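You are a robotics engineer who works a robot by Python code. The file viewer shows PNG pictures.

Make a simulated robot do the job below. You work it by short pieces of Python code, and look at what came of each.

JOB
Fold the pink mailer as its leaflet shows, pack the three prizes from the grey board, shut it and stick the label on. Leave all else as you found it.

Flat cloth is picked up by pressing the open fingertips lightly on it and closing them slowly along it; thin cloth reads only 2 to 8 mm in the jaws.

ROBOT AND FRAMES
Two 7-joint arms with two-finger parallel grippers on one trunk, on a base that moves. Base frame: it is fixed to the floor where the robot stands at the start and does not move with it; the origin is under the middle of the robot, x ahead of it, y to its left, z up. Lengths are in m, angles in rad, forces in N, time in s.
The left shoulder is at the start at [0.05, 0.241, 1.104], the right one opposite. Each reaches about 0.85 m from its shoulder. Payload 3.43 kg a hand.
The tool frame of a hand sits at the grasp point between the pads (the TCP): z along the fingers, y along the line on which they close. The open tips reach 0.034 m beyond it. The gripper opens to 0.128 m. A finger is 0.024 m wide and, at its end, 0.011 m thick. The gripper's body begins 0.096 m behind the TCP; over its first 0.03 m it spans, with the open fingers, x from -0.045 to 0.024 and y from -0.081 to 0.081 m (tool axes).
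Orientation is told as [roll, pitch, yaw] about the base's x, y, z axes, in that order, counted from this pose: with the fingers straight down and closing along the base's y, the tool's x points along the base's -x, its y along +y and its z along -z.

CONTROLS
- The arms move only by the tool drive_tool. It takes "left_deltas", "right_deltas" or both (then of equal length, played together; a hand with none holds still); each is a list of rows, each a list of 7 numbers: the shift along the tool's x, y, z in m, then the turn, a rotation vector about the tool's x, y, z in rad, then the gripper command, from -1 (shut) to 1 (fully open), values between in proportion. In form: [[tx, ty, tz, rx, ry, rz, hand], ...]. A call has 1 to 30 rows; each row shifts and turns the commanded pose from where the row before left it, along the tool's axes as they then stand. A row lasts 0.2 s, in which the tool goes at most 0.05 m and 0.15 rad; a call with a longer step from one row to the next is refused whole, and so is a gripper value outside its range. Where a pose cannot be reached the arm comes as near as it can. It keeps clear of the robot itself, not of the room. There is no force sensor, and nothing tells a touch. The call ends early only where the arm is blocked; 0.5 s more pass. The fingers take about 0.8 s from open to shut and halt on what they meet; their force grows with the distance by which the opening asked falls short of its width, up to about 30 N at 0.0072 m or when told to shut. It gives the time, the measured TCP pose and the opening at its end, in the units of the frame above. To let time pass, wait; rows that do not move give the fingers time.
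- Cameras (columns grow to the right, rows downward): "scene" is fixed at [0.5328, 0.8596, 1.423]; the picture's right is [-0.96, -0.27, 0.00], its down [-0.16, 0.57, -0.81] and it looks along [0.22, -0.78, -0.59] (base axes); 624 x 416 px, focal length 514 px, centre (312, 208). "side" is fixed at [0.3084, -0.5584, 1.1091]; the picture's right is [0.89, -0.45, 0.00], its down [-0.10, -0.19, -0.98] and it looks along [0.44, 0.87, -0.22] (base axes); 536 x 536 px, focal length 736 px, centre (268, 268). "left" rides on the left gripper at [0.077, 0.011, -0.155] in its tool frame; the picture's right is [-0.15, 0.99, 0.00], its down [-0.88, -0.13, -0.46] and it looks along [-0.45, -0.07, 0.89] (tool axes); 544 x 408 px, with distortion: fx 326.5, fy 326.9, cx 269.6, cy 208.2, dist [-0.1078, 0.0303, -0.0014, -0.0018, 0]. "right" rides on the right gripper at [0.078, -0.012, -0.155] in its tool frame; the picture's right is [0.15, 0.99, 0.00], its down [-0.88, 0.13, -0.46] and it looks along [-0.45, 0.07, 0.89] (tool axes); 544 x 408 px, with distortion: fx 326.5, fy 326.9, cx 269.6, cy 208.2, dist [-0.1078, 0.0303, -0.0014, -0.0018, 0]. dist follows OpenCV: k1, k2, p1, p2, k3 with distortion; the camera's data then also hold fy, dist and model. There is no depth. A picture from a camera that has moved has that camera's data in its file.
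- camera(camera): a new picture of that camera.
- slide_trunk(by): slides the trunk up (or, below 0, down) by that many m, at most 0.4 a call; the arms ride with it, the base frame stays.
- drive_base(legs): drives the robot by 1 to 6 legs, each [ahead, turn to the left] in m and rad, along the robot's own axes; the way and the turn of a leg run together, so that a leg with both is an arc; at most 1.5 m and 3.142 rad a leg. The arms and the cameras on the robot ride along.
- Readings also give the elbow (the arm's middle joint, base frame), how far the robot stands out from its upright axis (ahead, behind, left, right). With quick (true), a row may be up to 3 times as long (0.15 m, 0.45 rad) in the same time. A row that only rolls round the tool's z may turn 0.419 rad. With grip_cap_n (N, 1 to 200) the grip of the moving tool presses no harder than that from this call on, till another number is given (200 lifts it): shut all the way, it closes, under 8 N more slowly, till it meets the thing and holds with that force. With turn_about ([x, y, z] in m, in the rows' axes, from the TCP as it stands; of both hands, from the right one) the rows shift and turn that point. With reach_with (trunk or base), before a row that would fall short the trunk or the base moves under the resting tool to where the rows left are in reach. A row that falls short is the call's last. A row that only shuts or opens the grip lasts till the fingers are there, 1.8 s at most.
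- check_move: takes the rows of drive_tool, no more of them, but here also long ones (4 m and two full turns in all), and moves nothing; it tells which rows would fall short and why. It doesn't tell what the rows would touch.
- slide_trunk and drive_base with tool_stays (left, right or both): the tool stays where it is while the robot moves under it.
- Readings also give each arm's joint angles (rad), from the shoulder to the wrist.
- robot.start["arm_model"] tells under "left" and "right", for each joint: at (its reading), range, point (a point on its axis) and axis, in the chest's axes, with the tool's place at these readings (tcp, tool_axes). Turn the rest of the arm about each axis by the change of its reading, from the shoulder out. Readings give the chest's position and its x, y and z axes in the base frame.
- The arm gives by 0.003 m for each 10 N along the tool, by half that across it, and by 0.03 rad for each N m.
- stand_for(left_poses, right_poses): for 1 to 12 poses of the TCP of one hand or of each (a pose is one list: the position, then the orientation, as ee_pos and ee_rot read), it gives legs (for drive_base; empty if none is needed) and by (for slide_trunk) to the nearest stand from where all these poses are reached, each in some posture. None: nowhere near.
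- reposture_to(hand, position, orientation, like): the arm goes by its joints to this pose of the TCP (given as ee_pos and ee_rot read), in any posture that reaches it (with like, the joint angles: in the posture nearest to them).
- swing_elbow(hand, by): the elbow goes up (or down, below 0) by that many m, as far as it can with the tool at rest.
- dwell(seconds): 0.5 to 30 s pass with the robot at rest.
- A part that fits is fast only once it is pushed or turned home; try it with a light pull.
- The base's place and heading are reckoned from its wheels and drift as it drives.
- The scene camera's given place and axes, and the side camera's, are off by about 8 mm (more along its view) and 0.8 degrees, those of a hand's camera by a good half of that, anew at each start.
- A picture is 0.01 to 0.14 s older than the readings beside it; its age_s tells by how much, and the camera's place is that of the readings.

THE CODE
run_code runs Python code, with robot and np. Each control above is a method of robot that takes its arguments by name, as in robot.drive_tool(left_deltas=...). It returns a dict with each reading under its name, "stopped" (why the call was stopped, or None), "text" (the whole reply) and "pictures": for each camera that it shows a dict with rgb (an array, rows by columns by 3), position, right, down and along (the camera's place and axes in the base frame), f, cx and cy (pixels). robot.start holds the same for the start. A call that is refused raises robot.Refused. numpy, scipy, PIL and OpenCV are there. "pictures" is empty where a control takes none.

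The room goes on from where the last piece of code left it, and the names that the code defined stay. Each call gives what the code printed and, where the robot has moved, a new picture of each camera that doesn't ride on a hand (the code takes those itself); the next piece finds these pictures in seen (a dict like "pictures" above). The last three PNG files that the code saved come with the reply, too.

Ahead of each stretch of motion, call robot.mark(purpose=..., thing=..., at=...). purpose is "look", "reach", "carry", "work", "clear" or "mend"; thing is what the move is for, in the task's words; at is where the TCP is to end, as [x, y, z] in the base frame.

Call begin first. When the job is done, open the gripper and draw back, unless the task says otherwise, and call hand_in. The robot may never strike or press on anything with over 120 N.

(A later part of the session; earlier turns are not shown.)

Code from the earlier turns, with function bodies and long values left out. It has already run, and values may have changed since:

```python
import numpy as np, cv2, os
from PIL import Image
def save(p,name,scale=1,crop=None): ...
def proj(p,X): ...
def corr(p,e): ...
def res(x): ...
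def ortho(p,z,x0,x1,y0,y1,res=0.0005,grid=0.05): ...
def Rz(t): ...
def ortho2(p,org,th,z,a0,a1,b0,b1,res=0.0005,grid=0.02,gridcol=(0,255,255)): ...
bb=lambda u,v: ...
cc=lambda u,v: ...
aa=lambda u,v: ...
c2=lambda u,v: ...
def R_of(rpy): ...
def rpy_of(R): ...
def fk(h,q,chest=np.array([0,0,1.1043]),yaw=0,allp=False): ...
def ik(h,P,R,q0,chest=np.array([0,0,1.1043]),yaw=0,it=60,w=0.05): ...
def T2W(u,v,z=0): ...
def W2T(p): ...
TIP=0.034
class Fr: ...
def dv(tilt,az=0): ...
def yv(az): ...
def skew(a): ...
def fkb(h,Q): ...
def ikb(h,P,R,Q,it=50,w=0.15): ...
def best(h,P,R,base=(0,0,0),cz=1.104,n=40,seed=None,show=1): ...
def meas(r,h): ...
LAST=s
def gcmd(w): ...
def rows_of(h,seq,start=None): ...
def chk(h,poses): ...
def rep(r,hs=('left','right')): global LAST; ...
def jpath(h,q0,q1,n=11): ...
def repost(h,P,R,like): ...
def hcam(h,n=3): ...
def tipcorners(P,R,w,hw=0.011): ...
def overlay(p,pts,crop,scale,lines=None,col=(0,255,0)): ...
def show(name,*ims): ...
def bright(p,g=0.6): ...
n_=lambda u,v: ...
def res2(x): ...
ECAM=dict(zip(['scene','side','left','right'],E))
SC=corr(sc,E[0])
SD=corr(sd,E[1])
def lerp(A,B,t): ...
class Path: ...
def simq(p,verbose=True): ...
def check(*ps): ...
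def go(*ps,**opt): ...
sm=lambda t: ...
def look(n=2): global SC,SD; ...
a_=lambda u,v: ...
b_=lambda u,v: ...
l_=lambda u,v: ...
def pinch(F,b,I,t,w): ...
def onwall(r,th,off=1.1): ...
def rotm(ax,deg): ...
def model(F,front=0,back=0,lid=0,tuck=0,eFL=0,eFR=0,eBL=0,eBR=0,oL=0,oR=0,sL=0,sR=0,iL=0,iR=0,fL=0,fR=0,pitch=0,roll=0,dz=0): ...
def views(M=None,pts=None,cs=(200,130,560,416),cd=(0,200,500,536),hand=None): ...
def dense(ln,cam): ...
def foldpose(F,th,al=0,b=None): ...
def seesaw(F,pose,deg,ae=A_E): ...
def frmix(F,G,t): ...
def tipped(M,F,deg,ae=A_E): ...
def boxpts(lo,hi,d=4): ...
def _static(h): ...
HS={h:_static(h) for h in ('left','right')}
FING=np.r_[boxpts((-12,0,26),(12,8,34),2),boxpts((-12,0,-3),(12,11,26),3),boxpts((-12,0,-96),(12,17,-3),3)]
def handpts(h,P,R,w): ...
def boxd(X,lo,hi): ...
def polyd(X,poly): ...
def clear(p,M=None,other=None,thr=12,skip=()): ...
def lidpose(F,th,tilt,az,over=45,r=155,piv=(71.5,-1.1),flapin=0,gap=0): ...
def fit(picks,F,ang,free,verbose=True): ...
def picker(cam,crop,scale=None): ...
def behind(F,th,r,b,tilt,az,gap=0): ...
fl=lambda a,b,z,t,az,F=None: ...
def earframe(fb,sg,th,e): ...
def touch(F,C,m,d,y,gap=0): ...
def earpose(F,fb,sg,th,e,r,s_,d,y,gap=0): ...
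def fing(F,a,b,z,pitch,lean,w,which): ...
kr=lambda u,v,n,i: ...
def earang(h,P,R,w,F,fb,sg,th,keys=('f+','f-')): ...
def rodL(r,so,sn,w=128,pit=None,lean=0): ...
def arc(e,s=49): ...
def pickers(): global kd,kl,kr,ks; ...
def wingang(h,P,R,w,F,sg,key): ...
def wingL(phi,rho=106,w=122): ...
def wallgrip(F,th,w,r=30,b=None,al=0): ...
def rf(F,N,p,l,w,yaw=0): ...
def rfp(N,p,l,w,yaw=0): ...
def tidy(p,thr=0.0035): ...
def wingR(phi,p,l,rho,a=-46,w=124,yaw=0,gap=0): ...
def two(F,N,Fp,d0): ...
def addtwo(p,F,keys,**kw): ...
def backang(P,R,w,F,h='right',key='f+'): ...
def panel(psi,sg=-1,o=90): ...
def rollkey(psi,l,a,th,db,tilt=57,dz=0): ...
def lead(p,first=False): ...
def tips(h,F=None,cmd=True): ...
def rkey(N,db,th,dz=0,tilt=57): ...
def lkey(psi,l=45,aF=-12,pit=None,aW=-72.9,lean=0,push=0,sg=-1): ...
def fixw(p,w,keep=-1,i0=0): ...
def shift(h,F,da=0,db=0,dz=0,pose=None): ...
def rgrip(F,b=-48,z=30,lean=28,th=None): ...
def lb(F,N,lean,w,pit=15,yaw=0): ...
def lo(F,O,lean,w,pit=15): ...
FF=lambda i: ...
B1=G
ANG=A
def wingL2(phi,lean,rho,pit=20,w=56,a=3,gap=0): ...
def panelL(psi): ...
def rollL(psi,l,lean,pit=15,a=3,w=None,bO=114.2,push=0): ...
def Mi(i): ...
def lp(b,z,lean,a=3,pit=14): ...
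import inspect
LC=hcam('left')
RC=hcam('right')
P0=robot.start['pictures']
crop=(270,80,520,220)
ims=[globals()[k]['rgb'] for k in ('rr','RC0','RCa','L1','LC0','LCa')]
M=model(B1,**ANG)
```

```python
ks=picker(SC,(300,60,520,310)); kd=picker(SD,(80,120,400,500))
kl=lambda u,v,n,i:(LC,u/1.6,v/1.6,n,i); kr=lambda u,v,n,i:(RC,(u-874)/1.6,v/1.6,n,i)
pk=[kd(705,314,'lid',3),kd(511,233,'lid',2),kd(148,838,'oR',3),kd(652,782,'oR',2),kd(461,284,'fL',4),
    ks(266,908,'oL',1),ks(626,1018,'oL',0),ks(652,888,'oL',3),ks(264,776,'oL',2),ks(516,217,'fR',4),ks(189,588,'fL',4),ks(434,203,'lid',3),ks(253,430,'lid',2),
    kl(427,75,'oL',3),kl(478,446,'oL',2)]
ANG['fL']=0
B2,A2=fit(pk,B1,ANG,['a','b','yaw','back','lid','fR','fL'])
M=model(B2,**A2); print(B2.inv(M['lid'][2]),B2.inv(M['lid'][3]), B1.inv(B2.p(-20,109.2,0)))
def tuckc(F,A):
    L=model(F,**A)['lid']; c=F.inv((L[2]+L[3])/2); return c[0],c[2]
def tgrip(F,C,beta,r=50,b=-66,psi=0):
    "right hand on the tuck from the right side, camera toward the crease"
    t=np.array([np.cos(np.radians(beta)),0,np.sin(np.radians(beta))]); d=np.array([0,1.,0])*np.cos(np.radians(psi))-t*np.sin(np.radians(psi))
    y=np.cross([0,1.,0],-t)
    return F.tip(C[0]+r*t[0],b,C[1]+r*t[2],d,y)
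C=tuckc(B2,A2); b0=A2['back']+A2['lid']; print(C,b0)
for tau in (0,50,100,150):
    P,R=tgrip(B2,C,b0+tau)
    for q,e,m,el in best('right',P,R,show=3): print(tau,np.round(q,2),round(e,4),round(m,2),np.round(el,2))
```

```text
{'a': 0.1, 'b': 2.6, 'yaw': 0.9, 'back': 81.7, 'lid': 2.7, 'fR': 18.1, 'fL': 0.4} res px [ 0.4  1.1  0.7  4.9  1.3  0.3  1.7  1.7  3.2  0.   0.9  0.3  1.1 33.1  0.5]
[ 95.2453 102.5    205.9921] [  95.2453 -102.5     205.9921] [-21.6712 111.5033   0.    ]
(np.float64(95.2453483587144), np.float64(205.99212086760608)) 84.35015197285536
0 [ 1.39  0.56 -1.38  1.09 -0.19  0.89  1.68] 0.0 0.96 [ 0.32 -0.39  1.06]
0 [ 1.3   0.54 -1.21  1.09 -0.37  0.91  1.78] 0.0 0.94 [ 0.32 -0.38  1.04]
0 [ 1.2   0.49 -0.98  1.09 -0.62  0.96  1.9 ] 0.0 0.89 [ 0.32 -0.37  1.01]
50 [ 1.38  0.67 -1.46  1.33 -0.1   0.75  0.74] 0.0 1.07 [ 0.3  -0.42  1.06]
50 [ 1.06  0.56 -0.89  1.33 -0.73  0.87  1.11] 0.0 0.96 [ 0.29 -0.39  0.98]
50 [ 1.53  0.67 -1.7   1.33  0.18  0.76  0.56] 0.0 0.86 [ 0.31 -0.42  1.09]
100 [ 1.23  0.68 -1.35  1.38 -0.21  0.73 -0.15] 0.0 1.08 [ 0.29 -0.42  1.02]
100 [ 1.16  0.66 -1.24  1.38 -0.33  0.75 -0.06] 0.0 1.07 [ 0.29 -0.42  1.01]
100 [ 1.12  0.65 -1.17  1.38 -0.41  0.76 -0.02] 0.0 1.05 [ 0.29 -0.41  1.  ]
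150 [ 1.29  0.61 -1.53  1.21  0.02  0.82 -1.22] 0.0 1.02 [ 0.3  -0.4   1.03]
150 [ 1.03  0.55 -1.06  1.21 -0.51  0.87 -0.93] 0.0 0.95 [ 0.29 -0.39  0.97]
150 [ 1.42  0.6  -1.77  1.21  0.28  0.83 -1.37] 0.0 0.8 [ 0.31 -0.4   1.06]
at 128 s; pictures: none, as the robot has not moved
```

```python
pk[13]=kl(433,138,'oL',3)
B2,A2=fit(pk,B1,ANG,['a','b','yaw','back','lid','fR','fL'])
A2['front']=86
M=model(B2,**A2); C=tuckc(B2,A2); b0=A2['back']+A2['lid']; print(C,b0,B1.inv(B2.p(-20,109.2,0)))
def lwall(F,a,z,pit,b=109.3):
    Q=rotm((0,-1,0),pit); return F.tip(a,b,z,Q@np.array([0,0,-1.]),Q@np.array([0,1.,0]))
def rside(F,a,b,z,lean,roll):
    Q=rotm((1,0,0),lean); d=Q@np.array([0,0,-1.]); y=rotm(d,roll)@np.array([1.,0,0]); return F.tip(a,b,z,d,y)
pl=Path('left').to(lwall(B2,-20,38,20),0.018,n=3).wait(1,0.0).wait(2)
pr=Path('right').wait(4).wait(2,0.024)
pr.thru([rside(B2,-75,-70,84,28,0),rside(B2,-62,-110,150,48,35),rside(B2,15,-150,235,78,115),tgrip(B2,C,b0,b=-140),tgrip(B2,C,b0)],step=0.035,rot=0.145)
print(len(pl),len(pr))
clear(pr,M,pl,thr=20); clear(pl,M,pr,thr=12)
check(pl,pr)
q=np.array(LAST['right_joint angles']); c=np.array(LAST['chest position'])
for P,R,w in pr.seq[5::2]:
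    Q,e,m,el=ikb('right',P-c,R,[q],it=16,w=0.05); q=Q[0]; print(np.round(B2.inv(P+TIP*R[:,2])),np.round(q,2),np.round(el[0]+c,2))
```

```text
{'a': 1.9, 'b': 3.0, 'yaw': 0.5, 'back': 80.4, 'lid': 5.3, 'fR': 17.3, 'fL': 2.4} res px [0.6 1.1 1.6 3.9 1.3 1.3 1.8 0.6 2.1 0.1 0.7 0.6 1.1 1.3 2.7]
(np.float64(93.53959233228656), np.float64(206.0341417352669)) 85.67609381002622 [-18.9882 112.0622   0.    ]
6 32
   right ('f+', 'front') [(0, -1), (1, -1), (2, -1), (3, -1), (4, 9), (5, 9), (6, 11)]
   right ('f-', 'front') [(0, -1), (1, -1), (2, -1), (3, -1), (4, 10), (5, 10), (6, 10), (7, 19)]
   right ('f+', 'tuck') [(30, 11), (31, 11)]
   right ('f-', 'tuck') [(30, 11), (31, 11)]
   left ('f+', 'eFL') [(0, 11), (1, 9), (2, 7), (3, 0), (4, 0), (5, 0)]
   left ('f+', 'oL') [(0, 9), (1, 7), (2, 5), (3, -1), (4, -1), (5, -1)]
   left ('f-', 'iL') [(1, 9), (2, 6), (3, -1), (4, -1), (5, -1)]
   left ('f+', 'iL') [(2, 10), (3, 1), (4, 1), (5, 1)]
   left ('f-', 'eFL') [(2, 9), (3, 0), (4, 0), (5, 0)]
   left ('f-', 'oL') [(2, 11), (3, 2), (4, 2), (5, 2)]
left 6 rows; model: worst margin 0.69 err 0.0000 end q [ 1.67  0.82 -1.73  1.82  1.35 -1.24  0.88]
right 32 rows; model: worst margin 0.67 err 0.0000 end q [ 1.4   0.58 -1.4   1.13 -0.17  0.86  1.66]
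every row is in reach
[-76. -47.  32.] [ 1.7   0.4  -1.82  1.7  -1.39  0.87 -0.16] [ 0.34 -0.34  1.13]
[-73. -75.  91.] [ 1.76  0.54 -1.73  1.78 -1.29  0.94 -0.13] [ 0.32 -0.38  1.15]
[-67. -93. 122.] [ 1.73  0.7  -1.67  1.84 -1.21  0.89 -0.01] [ 0.3  -0.42  1.14]
[ -58. -106.  145.] [ 1.68  0.79 -1.61  1.83 -1.08  0.87  0.08] [ 0.28 -0.45  1.13]
[ -46. -117.  165.] [ 1.62  0.85 -1.55  1.78 -0.93  0.87  0.16] [ 0.27 -0.46  1.11]
[ -32. -126.  183.] [ 1.57  0.89 -1.51  1.71 -0.78  0.88  0.26] [ 0.26 -0.47  1.1 ]
[ -17. -133.  200.] [ 1.53  0.91 -1.48  1.65 -0.64  0.88  0.37] [ 0.26 -0.47  1.09]
[  -1. -139.  214.] [ 1.49  0.92 -1.46  1.6  -0.52  0.88  0.52] [ 0.25 -0.47  1.09]
[  16. -144.  227.] [ 1.47  0.91 -1.45  1.54 -0.41  0.88  0.69] [ 0.26 -0.47  1.08]
[  33. -146.  237.] [ 1.46  0.89 -1.46  1.48 -0.31  0.88  0.87] [ 0.26 -0.47  1.08]
[  52. -146.  244.] [ 1.46  0.86 -1.48  1.39 -0.22  0.91  1.07] [ 0.27 -0.46  1.08]
[  71. -142.  249.] [ 1.46  0.8  -1.5   1.28 -0.13  0.95  1.28] [ 0.28 -0.45  1.08]
[  90. -129.  254.] [ 1.46  0.73 -1.52  1.19 -0.05  0.95  1.49] [ 0.29 -0.43  1.08]
[ 97. -66. 256.] [ 1.47  0.58 -1.53  1.13 -0.03  0.86  1.58] [ 0.32 -0.39  1.07]
at 128 s; pictures: scene, side
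```

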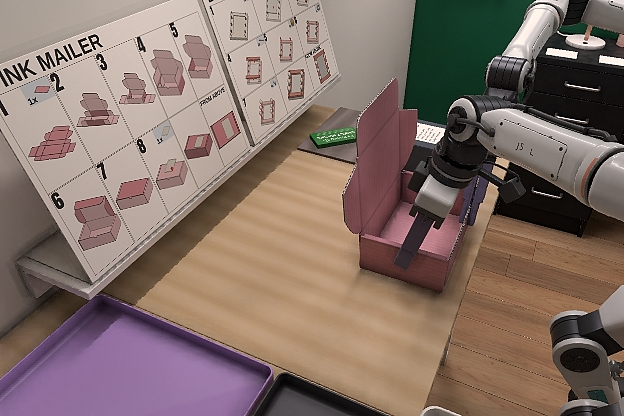

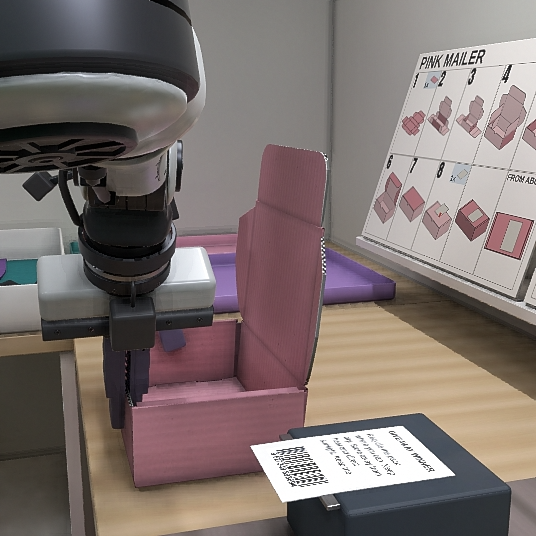

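```python
X=np.array([0.3084,-0.5584,1.1091]); print(proj(SC,X), proj(SC,[0.3084,-0.5584,0.8]),proj(SC,[0.3084,-0.5584,0.0]))
crop=(400,0,624,200)
ims=[overlay(globals()[k],np.array([X,[0.3084,-0.5584,0.8]]),crop,3.3) for k in ('sc','sc1','SCa','SC')]
Image.fromarray(np.vstack([np.hstack(ims[:2]),np.hstack(ims[2:])])).save('a.png')
```

```text
[[569.3669 -10.0165]] [[535.2966 109.7021]] [[478.101  310.6802]]
at 128 s; pictures: a.png
```

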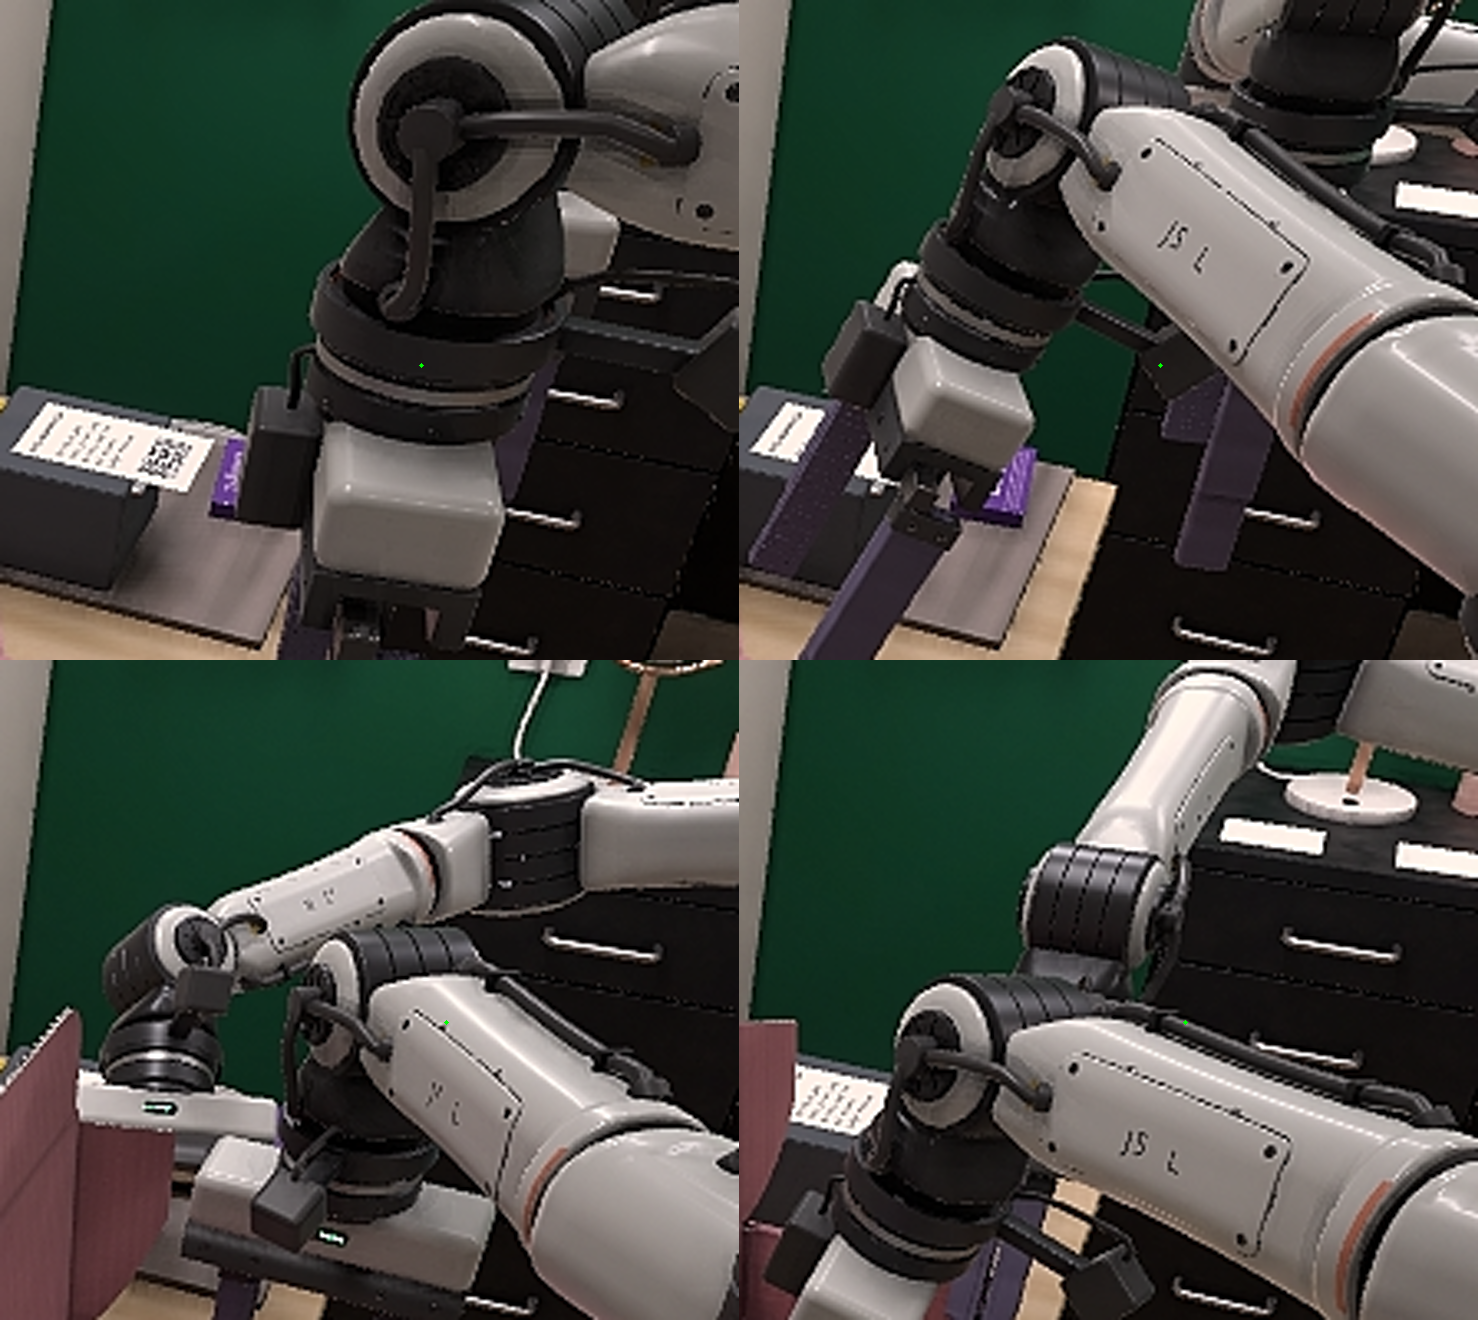

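```python
def elbows(p,every=2,F=None):
    F=F or B2; h=p.h; q=np.array(LAST[h+'_joint angles']); c=np.array(LAST['chest position']); W=np.array(LAST['chest axes']).T
    for i,(P,R,w) in enumerate(p.seq):
        Q,e,m,el=ikb(h,W.T@(P-c),W.T@R,[q],it=16,w=0.05); q=Q[0]; E=W@el[0]+c
        if i%every==0 or i==len(p)-1: print(i,np.round(F.inv(P+TIP*R[:,2])),'w %.0f'%(w*1000),np.round(q,2),'elbow',np.round(E,2),'cam %.2f'%np.linalg.norm(E-X_side),'e %.3f'%e[0])
X_side=np.array([0.3084,-0.5584,1.1091])
pl=Path('left').to(lwall(B2,-20,38,20),0.018,n=3).wait(1,0.0).wait(2)
pr=Path('right').wait(4).wait(2,0.024)
pr.thru([rside(B2,-76,-72,84,28,0),rside(B2,-45,-92,150,36,30),rside(B2,35,-135,235,62,105),tgrip(B2,C,b0,b=-138),tgrip(B2,C,b0)],step=0.04,rot=0.145,n=24)
print(len(pl),len(pr))
clear(pr,M,pl,thr=24); check(pl,pr); elbows(pr)
print(max(np.linalg.norm(r[:3]) for r in np.array(rows_of('right',pr.seq))),max(np.linalg.norm(r[3:6]) for r in np.array(rows_of('right',pr.seq))))
```

```text
6 30
   right ('f+', 'front') [(0, -1), (1, -1), (2, -1), (3, -1), (4, 9), (5, 9), (6, 12)]
   right ('f+', 'iR') [(0, 21), (1, 21), (2, 21), (3, 21), (4, 21), (5, 21), (6, 23)]
   right ('f-', 'front') [(0, -1), (1, -1), (2, -1), (3, -1), (4, 10), (5, 10), (6, 10)]
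   right ('f-', 'iR') [(0, 22), (1, 22), (2, 22), (3, 22)]
   right ('f+', 'tuck') [(28, 14), (29, 11)]
   right ('f-', 'tuck') [(28, 13), (29, 11)]
left 6 rows; model: worst margin 0.69 err 0.0000 end q [ 1.67  0.82 -1.73  1.82  1.35 -1.24  0.88]
right 30 rows; model: worst margin 0.74 err 0.0000 end q [ 1.38  0.57 -1.35  1.13 -0.22  0.87  1.68]
every row is in reach
0 [-76. -47.  32.] w 0 [ 1.7   0.4  -1.82  1.7  -1.39  0.87 -0.16] elbow [ 0.34 -0.34  1.13] cam 0.22 e 0.000
2 [-76. -47.  32.] w 0 [ 1.67  0.41 -1.78  1.7  -1.42  0.9  -0.15] elbow [ 0.34 -0.35  1.13] cam 0.22 e 0.000
4 [-76. -47.  32.] w 24 [ 1.64  0.41 -1.75  1.7  -1.45  0.93 -0.15] elbow [ 0.34 -0.35  1.12] cam 0.21 e 0.000
6 [-75. -65.  70.] w 24 [ 1.68  0.48 -1.68  1.76 -1.41  1.01 -0.14] elbow [ 0.33 -0.37  1.13] cam 0.20 e 0.000
8 [-59. -83. 121.] w 24 [ 1.71  0.58 -1.59  1.75 -1.3   1.05  0.03] elbow [ 0.32 -0.39  1.14] cam 0.17 e 0.000
10 [-41. -94. 150.] w 24 [ 1.7   0.64 -1.53  1.69 -1.19  1.07  0.18] elbow [ 0.31 -0.41  1.13] cam 0.15 e 0.000
12 [ -23. -104.  172.] w 24 [ 1.67  0.68 -1.49  1.62 -1.07  1.08  0.32] elbow [ 0.3  -0.42  1.13] cam 0.14 e 0.000
14 [  -6. -113.  192.] w 24 [ 1.64  0.72 -1.45  1.55 -0.97  1.07  0.47] elbow [ 0.3  -0.43  1.12] cam 0.13 e 0.000
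16 [  12. -122.  209.] w 24 [ 1.61  0.75 -1.42  1.49 -0.87  1.06  0.64] elbow [ 0.29 -0.44  1.11] cam 0.12 e 0.000
18 [  28. -129.  224.] w 24 [ 1.58  0.76 -1.4   1.42 -0.76  1.06  0.81] elbow [ 0.29 -0.44  1.11] cam 0.12 e 0.000
20 [  44. -133.  235.] w 24 [ 1.54  0.76 -1.38  1.35 -0.65  1.06  0.98] elbow [ 0.29 -0.44  1.1 ] cam 0.12 e 0.000
22 [  58. -136.  243.] w 24 [ 1.5   0.75 -1.36  1.27 -0.54  1.06  1.15] elbow [ 0.29 -0.44  1.09] cam 0.12 e 0.000
24 [  71. -137.  247.] w 24 [ 1.45  0.73 -1.35  1.19 -0.42  1.08  1.31] elbow [ 0.29 -0.43  1.08] cam 0.13 e 0.000
26 [  84. -133.  251.] w 24 [ 1.4   0.71 -1.34  1.15 -0.31  1.04  1.49] elbow [ 0.3  -0.43  1.07] cam 0.14 e 0.000
28 [  97. -107.  256.] w 24 [ 1.37  0.66 -1.34  1.15 -0.21  0.93  1.68] elbow [ 0.3  -0.42  1.05] cam 0.15 e 0.000
29 [ 97. -66. 256.] w 24 [ 1.38  0.57 -1.35  1.13 -0.22  0.87  1.68] elbow [ 0.32 -0.39  1.05] cam 0.18 e 0.000
0.04179435718197401 0.15170620201643545
at 128 s; pictures: scene, side
```

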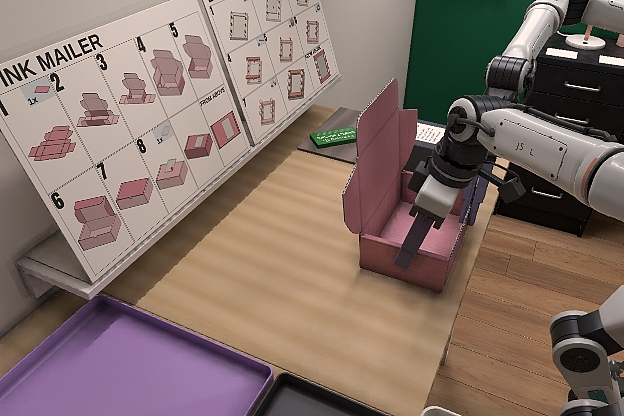

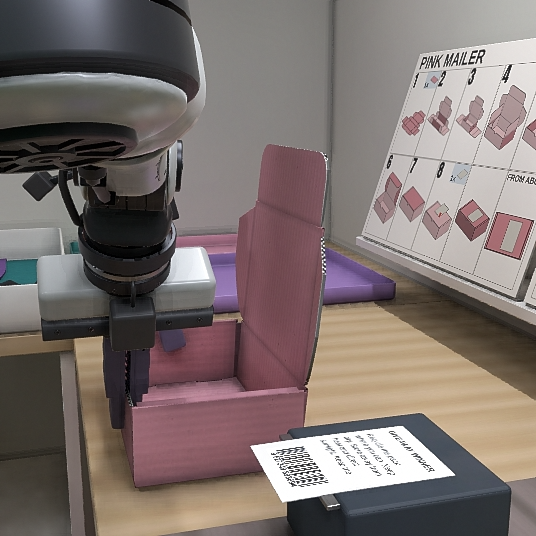

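```python
pl=Path('left').to(lwall(B2,-20,38,20),0.018,n=3).wait(1,0.0).wait(2)
pr=Path('right').wait(4).wait(2,0.026)
pr.thru([rside(B2,-76,-72,84,28,0),rside(B2,-45,-92,150,36,30),rside(B2,35,-135,235,62,105),tgrip(B2,C,b0,b=-126)],n=24)
rw=np.array(rows_of('right',pr.seq)); print(len(pr),np.linalg.norm(rw[:,:3],axis=1).max(),np.linalg.norm(rw[:,3:6],axis=1).max())
clear(pr,M,pl,thr=20)
assert np.linalg.norm(rw[:,3:6],axis=1).max()<0.15
robot.mark(purpose='reach',thing='tuck flap of the pink mailer',at=[float(x) for x in pr.cur[0]])
r=go(pl,pr)
look(); LC=hcam('left'); RC=hcam('right')
views(M,cs=(300,30,540,310),cd=(0,100,500,536),hand=[LC,RC])
```

```text
30 0.04447639293831878 0.14476992639685307
   right ('f+', 'front') [(0, -1), (1, -1), (2, -1), (3, -1), (4, 10), (5, 10), (6, 13)]
   right ('f-', 'front') [(0, -1), (1, -1), (2, -1), (3, -1), (4, 11), (5, 11), (6, 10)]
left t 135.2 err mm [-0.2  0.7 -3.5] rot [ 0.002 -0.    -0.   ] open 0.0086 q [ 1.79  0.8  -1.89  1.82  1.4  -1.15  0.9 ]
right t 135.2 err mm [-1.1 -1.2  3.6] rot [ 0.001 -0.018 -0.007] open 0.0259 q [ 1.53  0.72 -1.65  1.17  0.1   0.94  1.5 ]
chest [0.0007, 0.0011, 1.1022]
at 135 s; pictures: scene, side, a.png, b.png, c.png
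```

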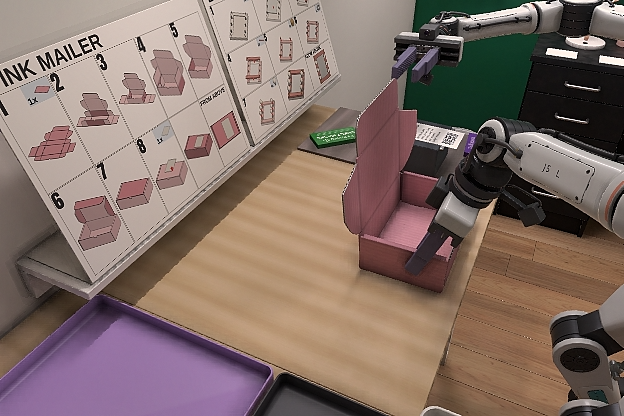

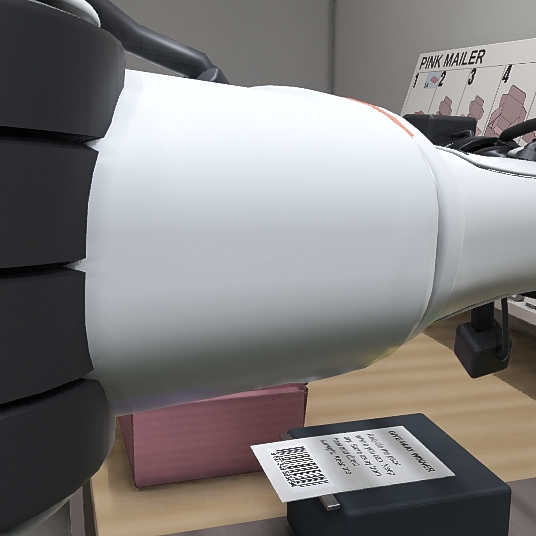

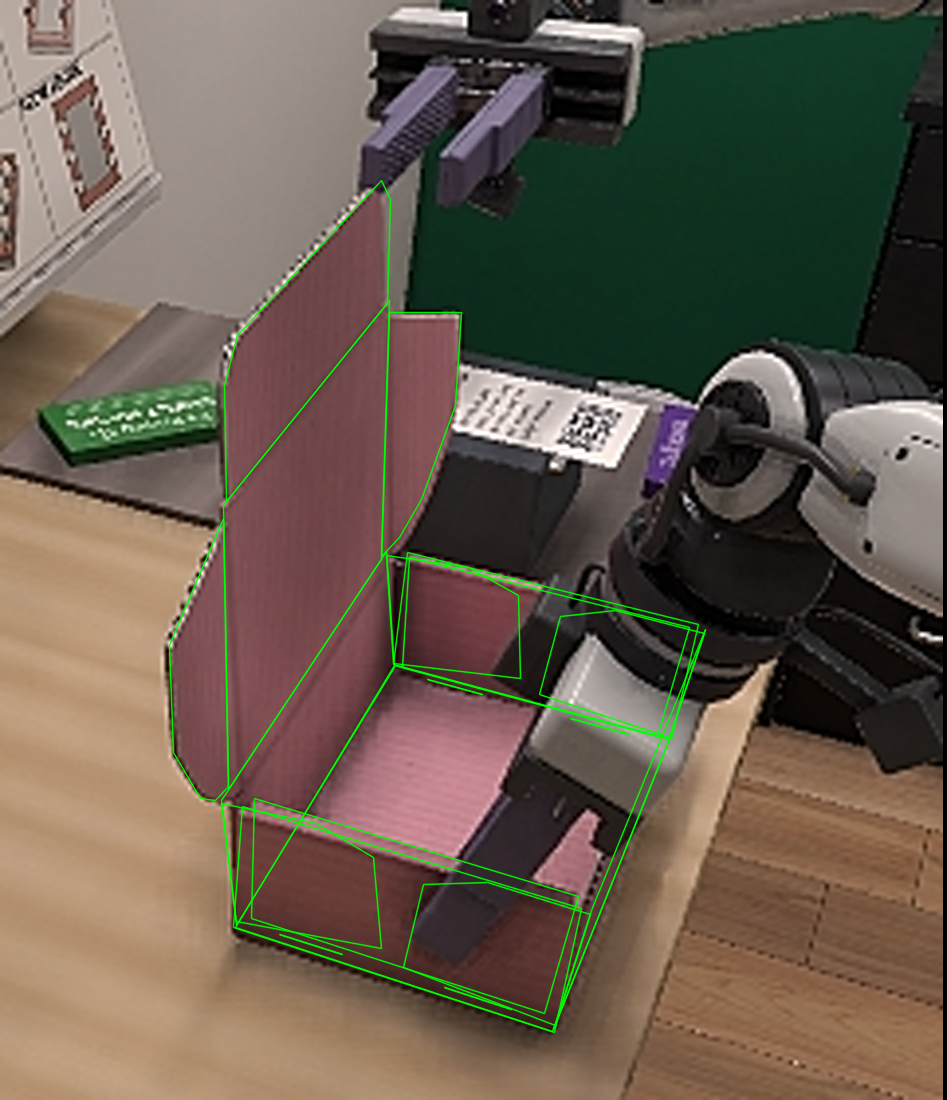

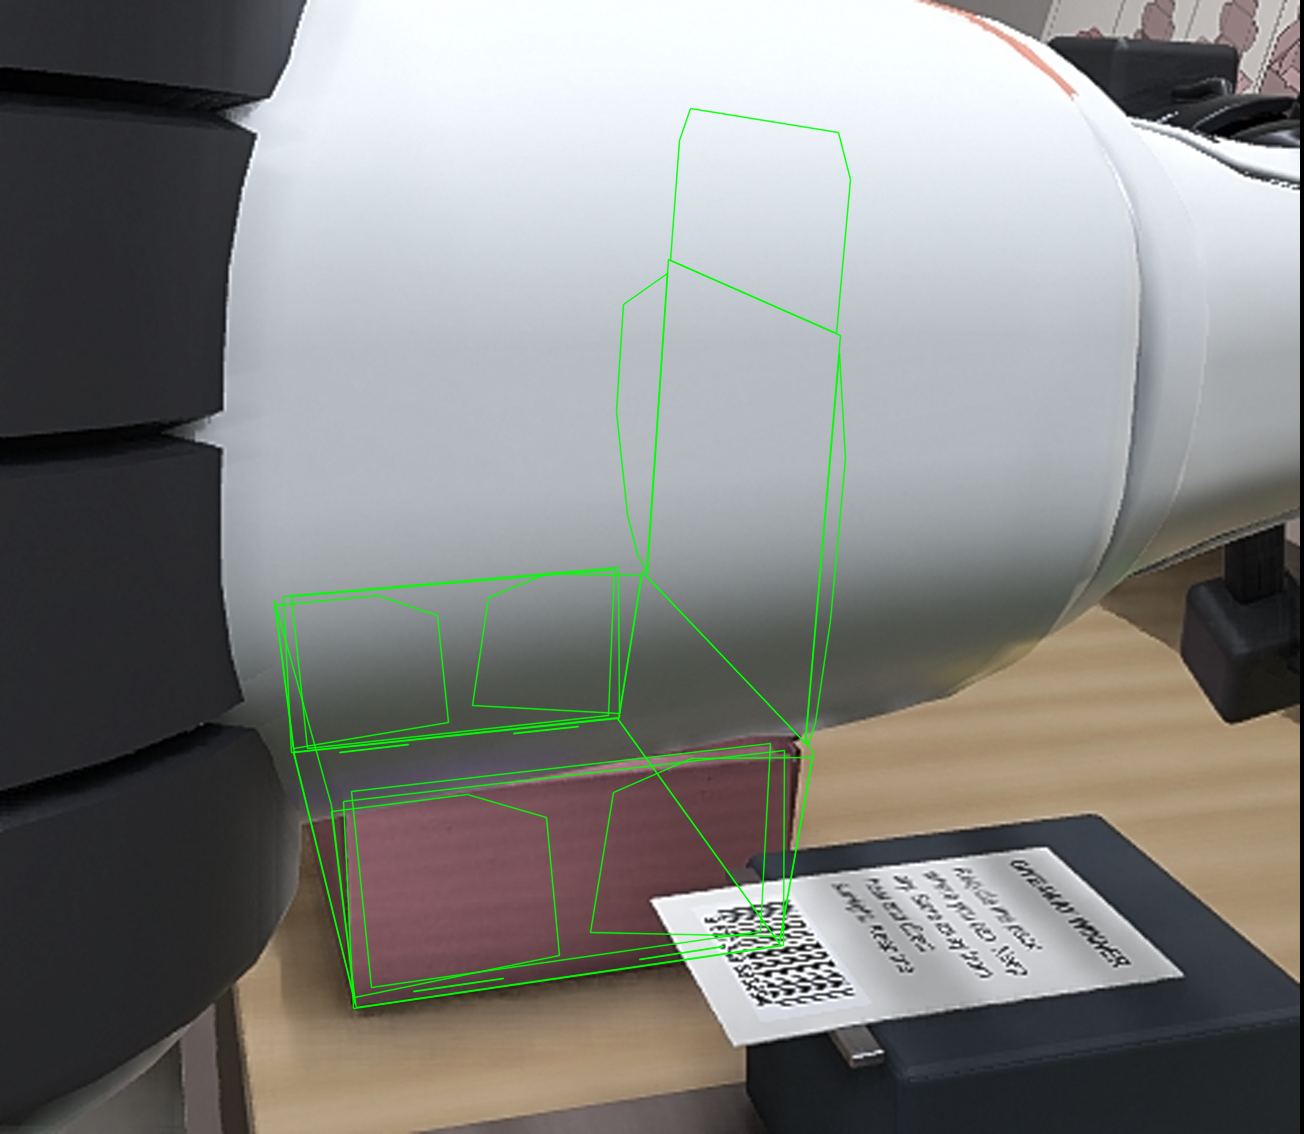

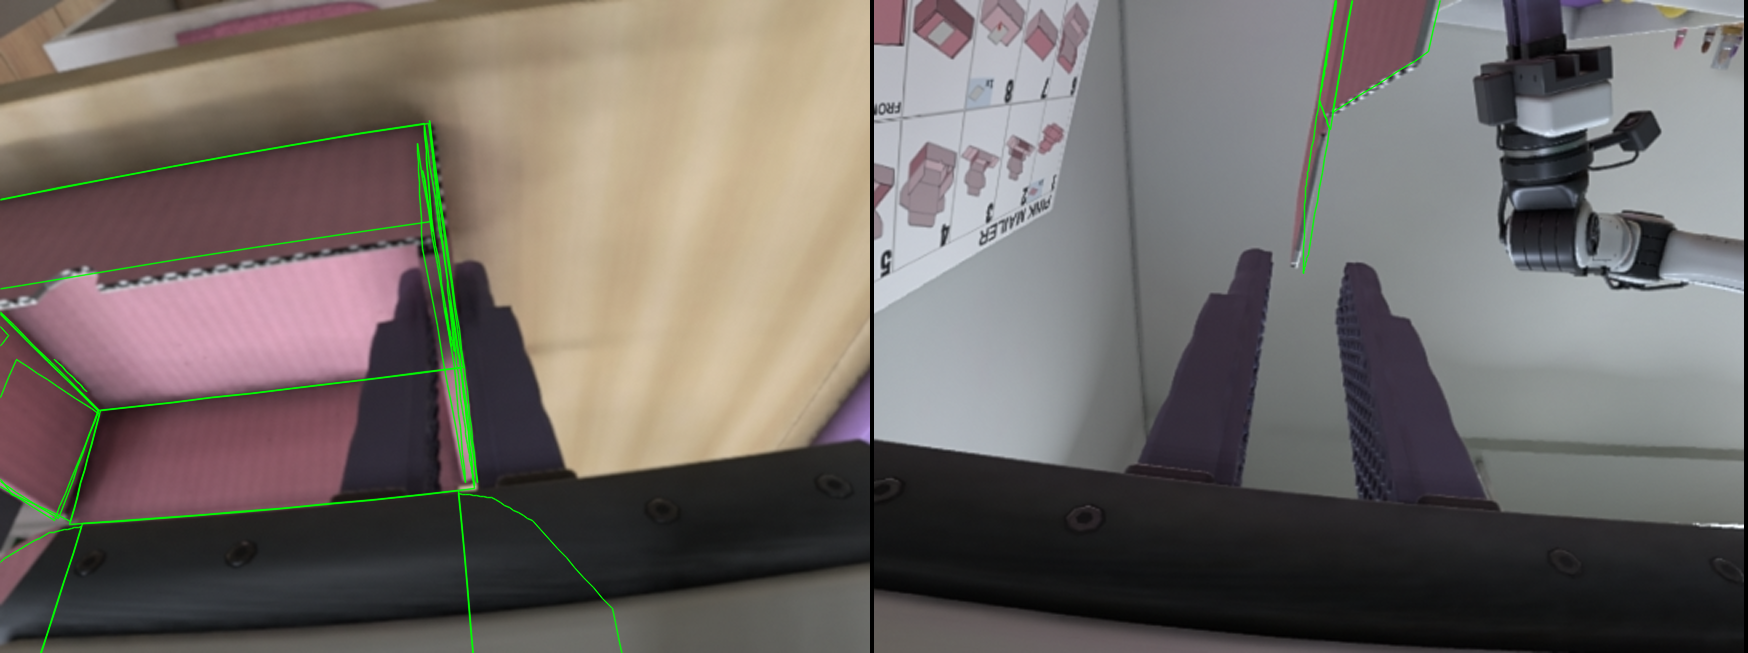

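```python
A2['back']=84.3; A2['lid']=-0.5; A2['front']=89.5; A2['fL']=0; M=model(B2,**A2)
show('a.png',overlay(RC,None,(230,0,370,200),5),overlay(RC,None,(230,0,370,200),5,dense(list(M.values()),RC)))
show('b.png',overlay(SC,None,(330,65,430,240),6),overlay(SC,None,(330,65,430,240),6,list(M.values())))
print(tuckc(B2,A2), tips('right',B2,False))
```

```text
(np.float64(93.41897285330126), np.float64(206.24289380146266)) (array([ 114.6, -127.5,  258.6]), array([  78.6, -127.3,  260.7]))
at 135 s; pictures: a.png, b.png
```

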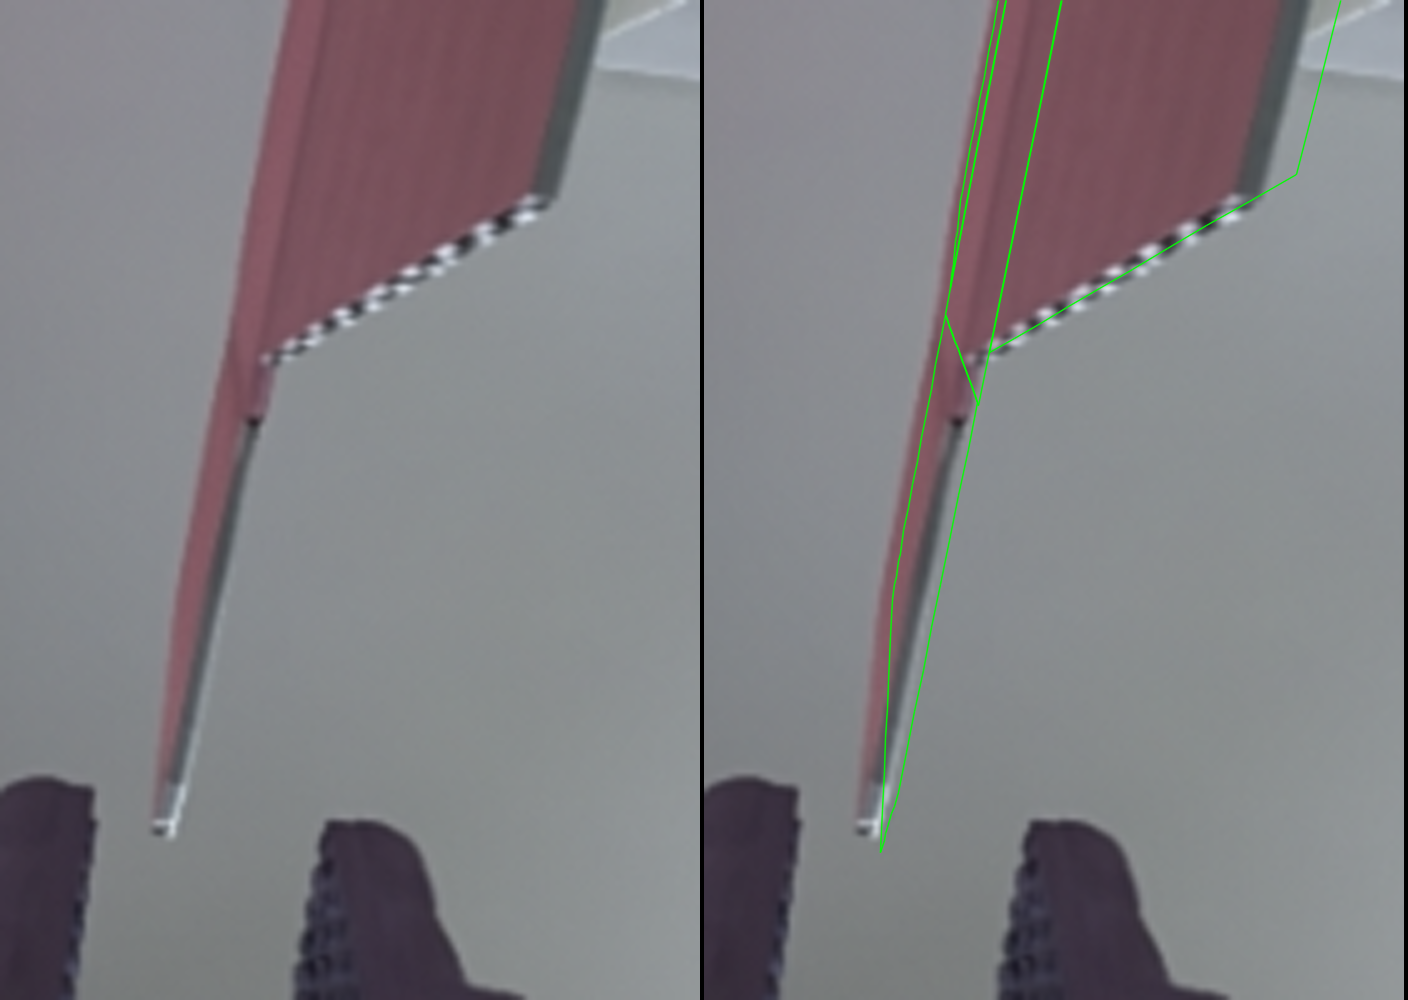

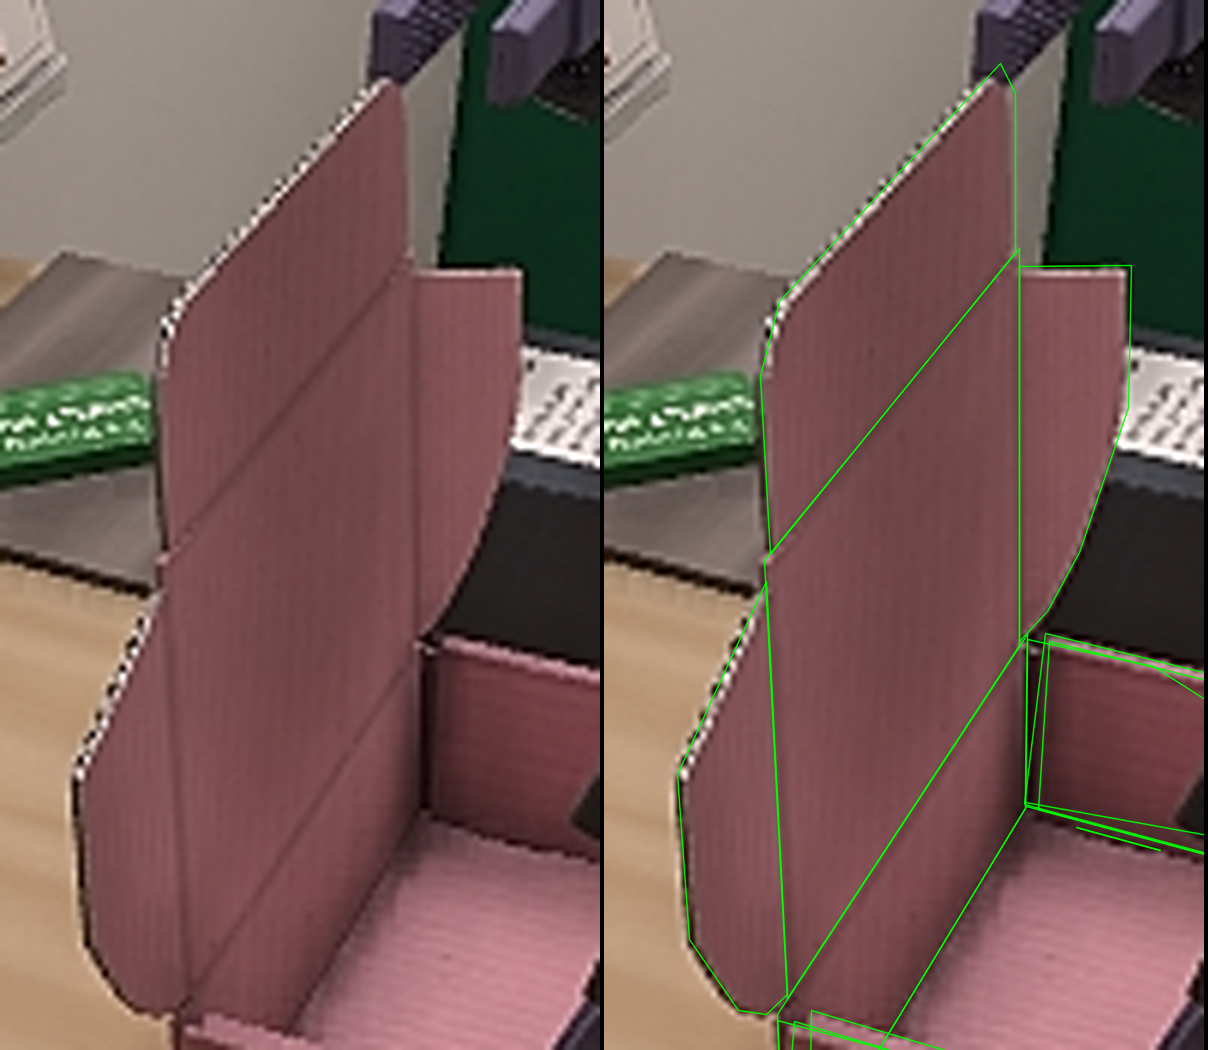

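```python
C=(96.0,207.0); b0=83.8
pr=Path('right').to(tgrip(B2,C,b0,r=48.5,b=-96),0.026,n=1).to(tgrip(B2,C,b0,r=48.5,b=-66),0.012,n=1).wait(1,0.0).wait(2)
robot.mark(purpose='reach',thing='tuck flap of the pink mailer',at=[float(x) for x in pr.cur[0]])
r=go(pr,grip_cap_n=16)
print(tips('right',B2,False))
look(); RC=hcam('right')
views(M,cs=(300,30,540,310),cd=(0,100,500,536),hand=[RC])
```

```text
left t 137.0 err mm [-0.2  0.9 -3.6] rot [ 0.003 -0.     0.001] open 0.0086 q [ 1.79  0.8  -1.89  1.82  1.4  -1.15  0.9 ]
right t 137.0 err mm [-0.9  0.5  4.1] rot [ 0.004 -0.015 -0.002] open 0.0018 q [ 1.53  0.57 -1.64  1.1   0.1   0.87  1.53]
chest [0.0007, 0.0011, 1.1022]
(array([105.3, -65.7, 259. ]), array([ 95.3, -65.7, 260. ]))
at 137 s; pictures: scene, side, a.png, b.png, c.png
```

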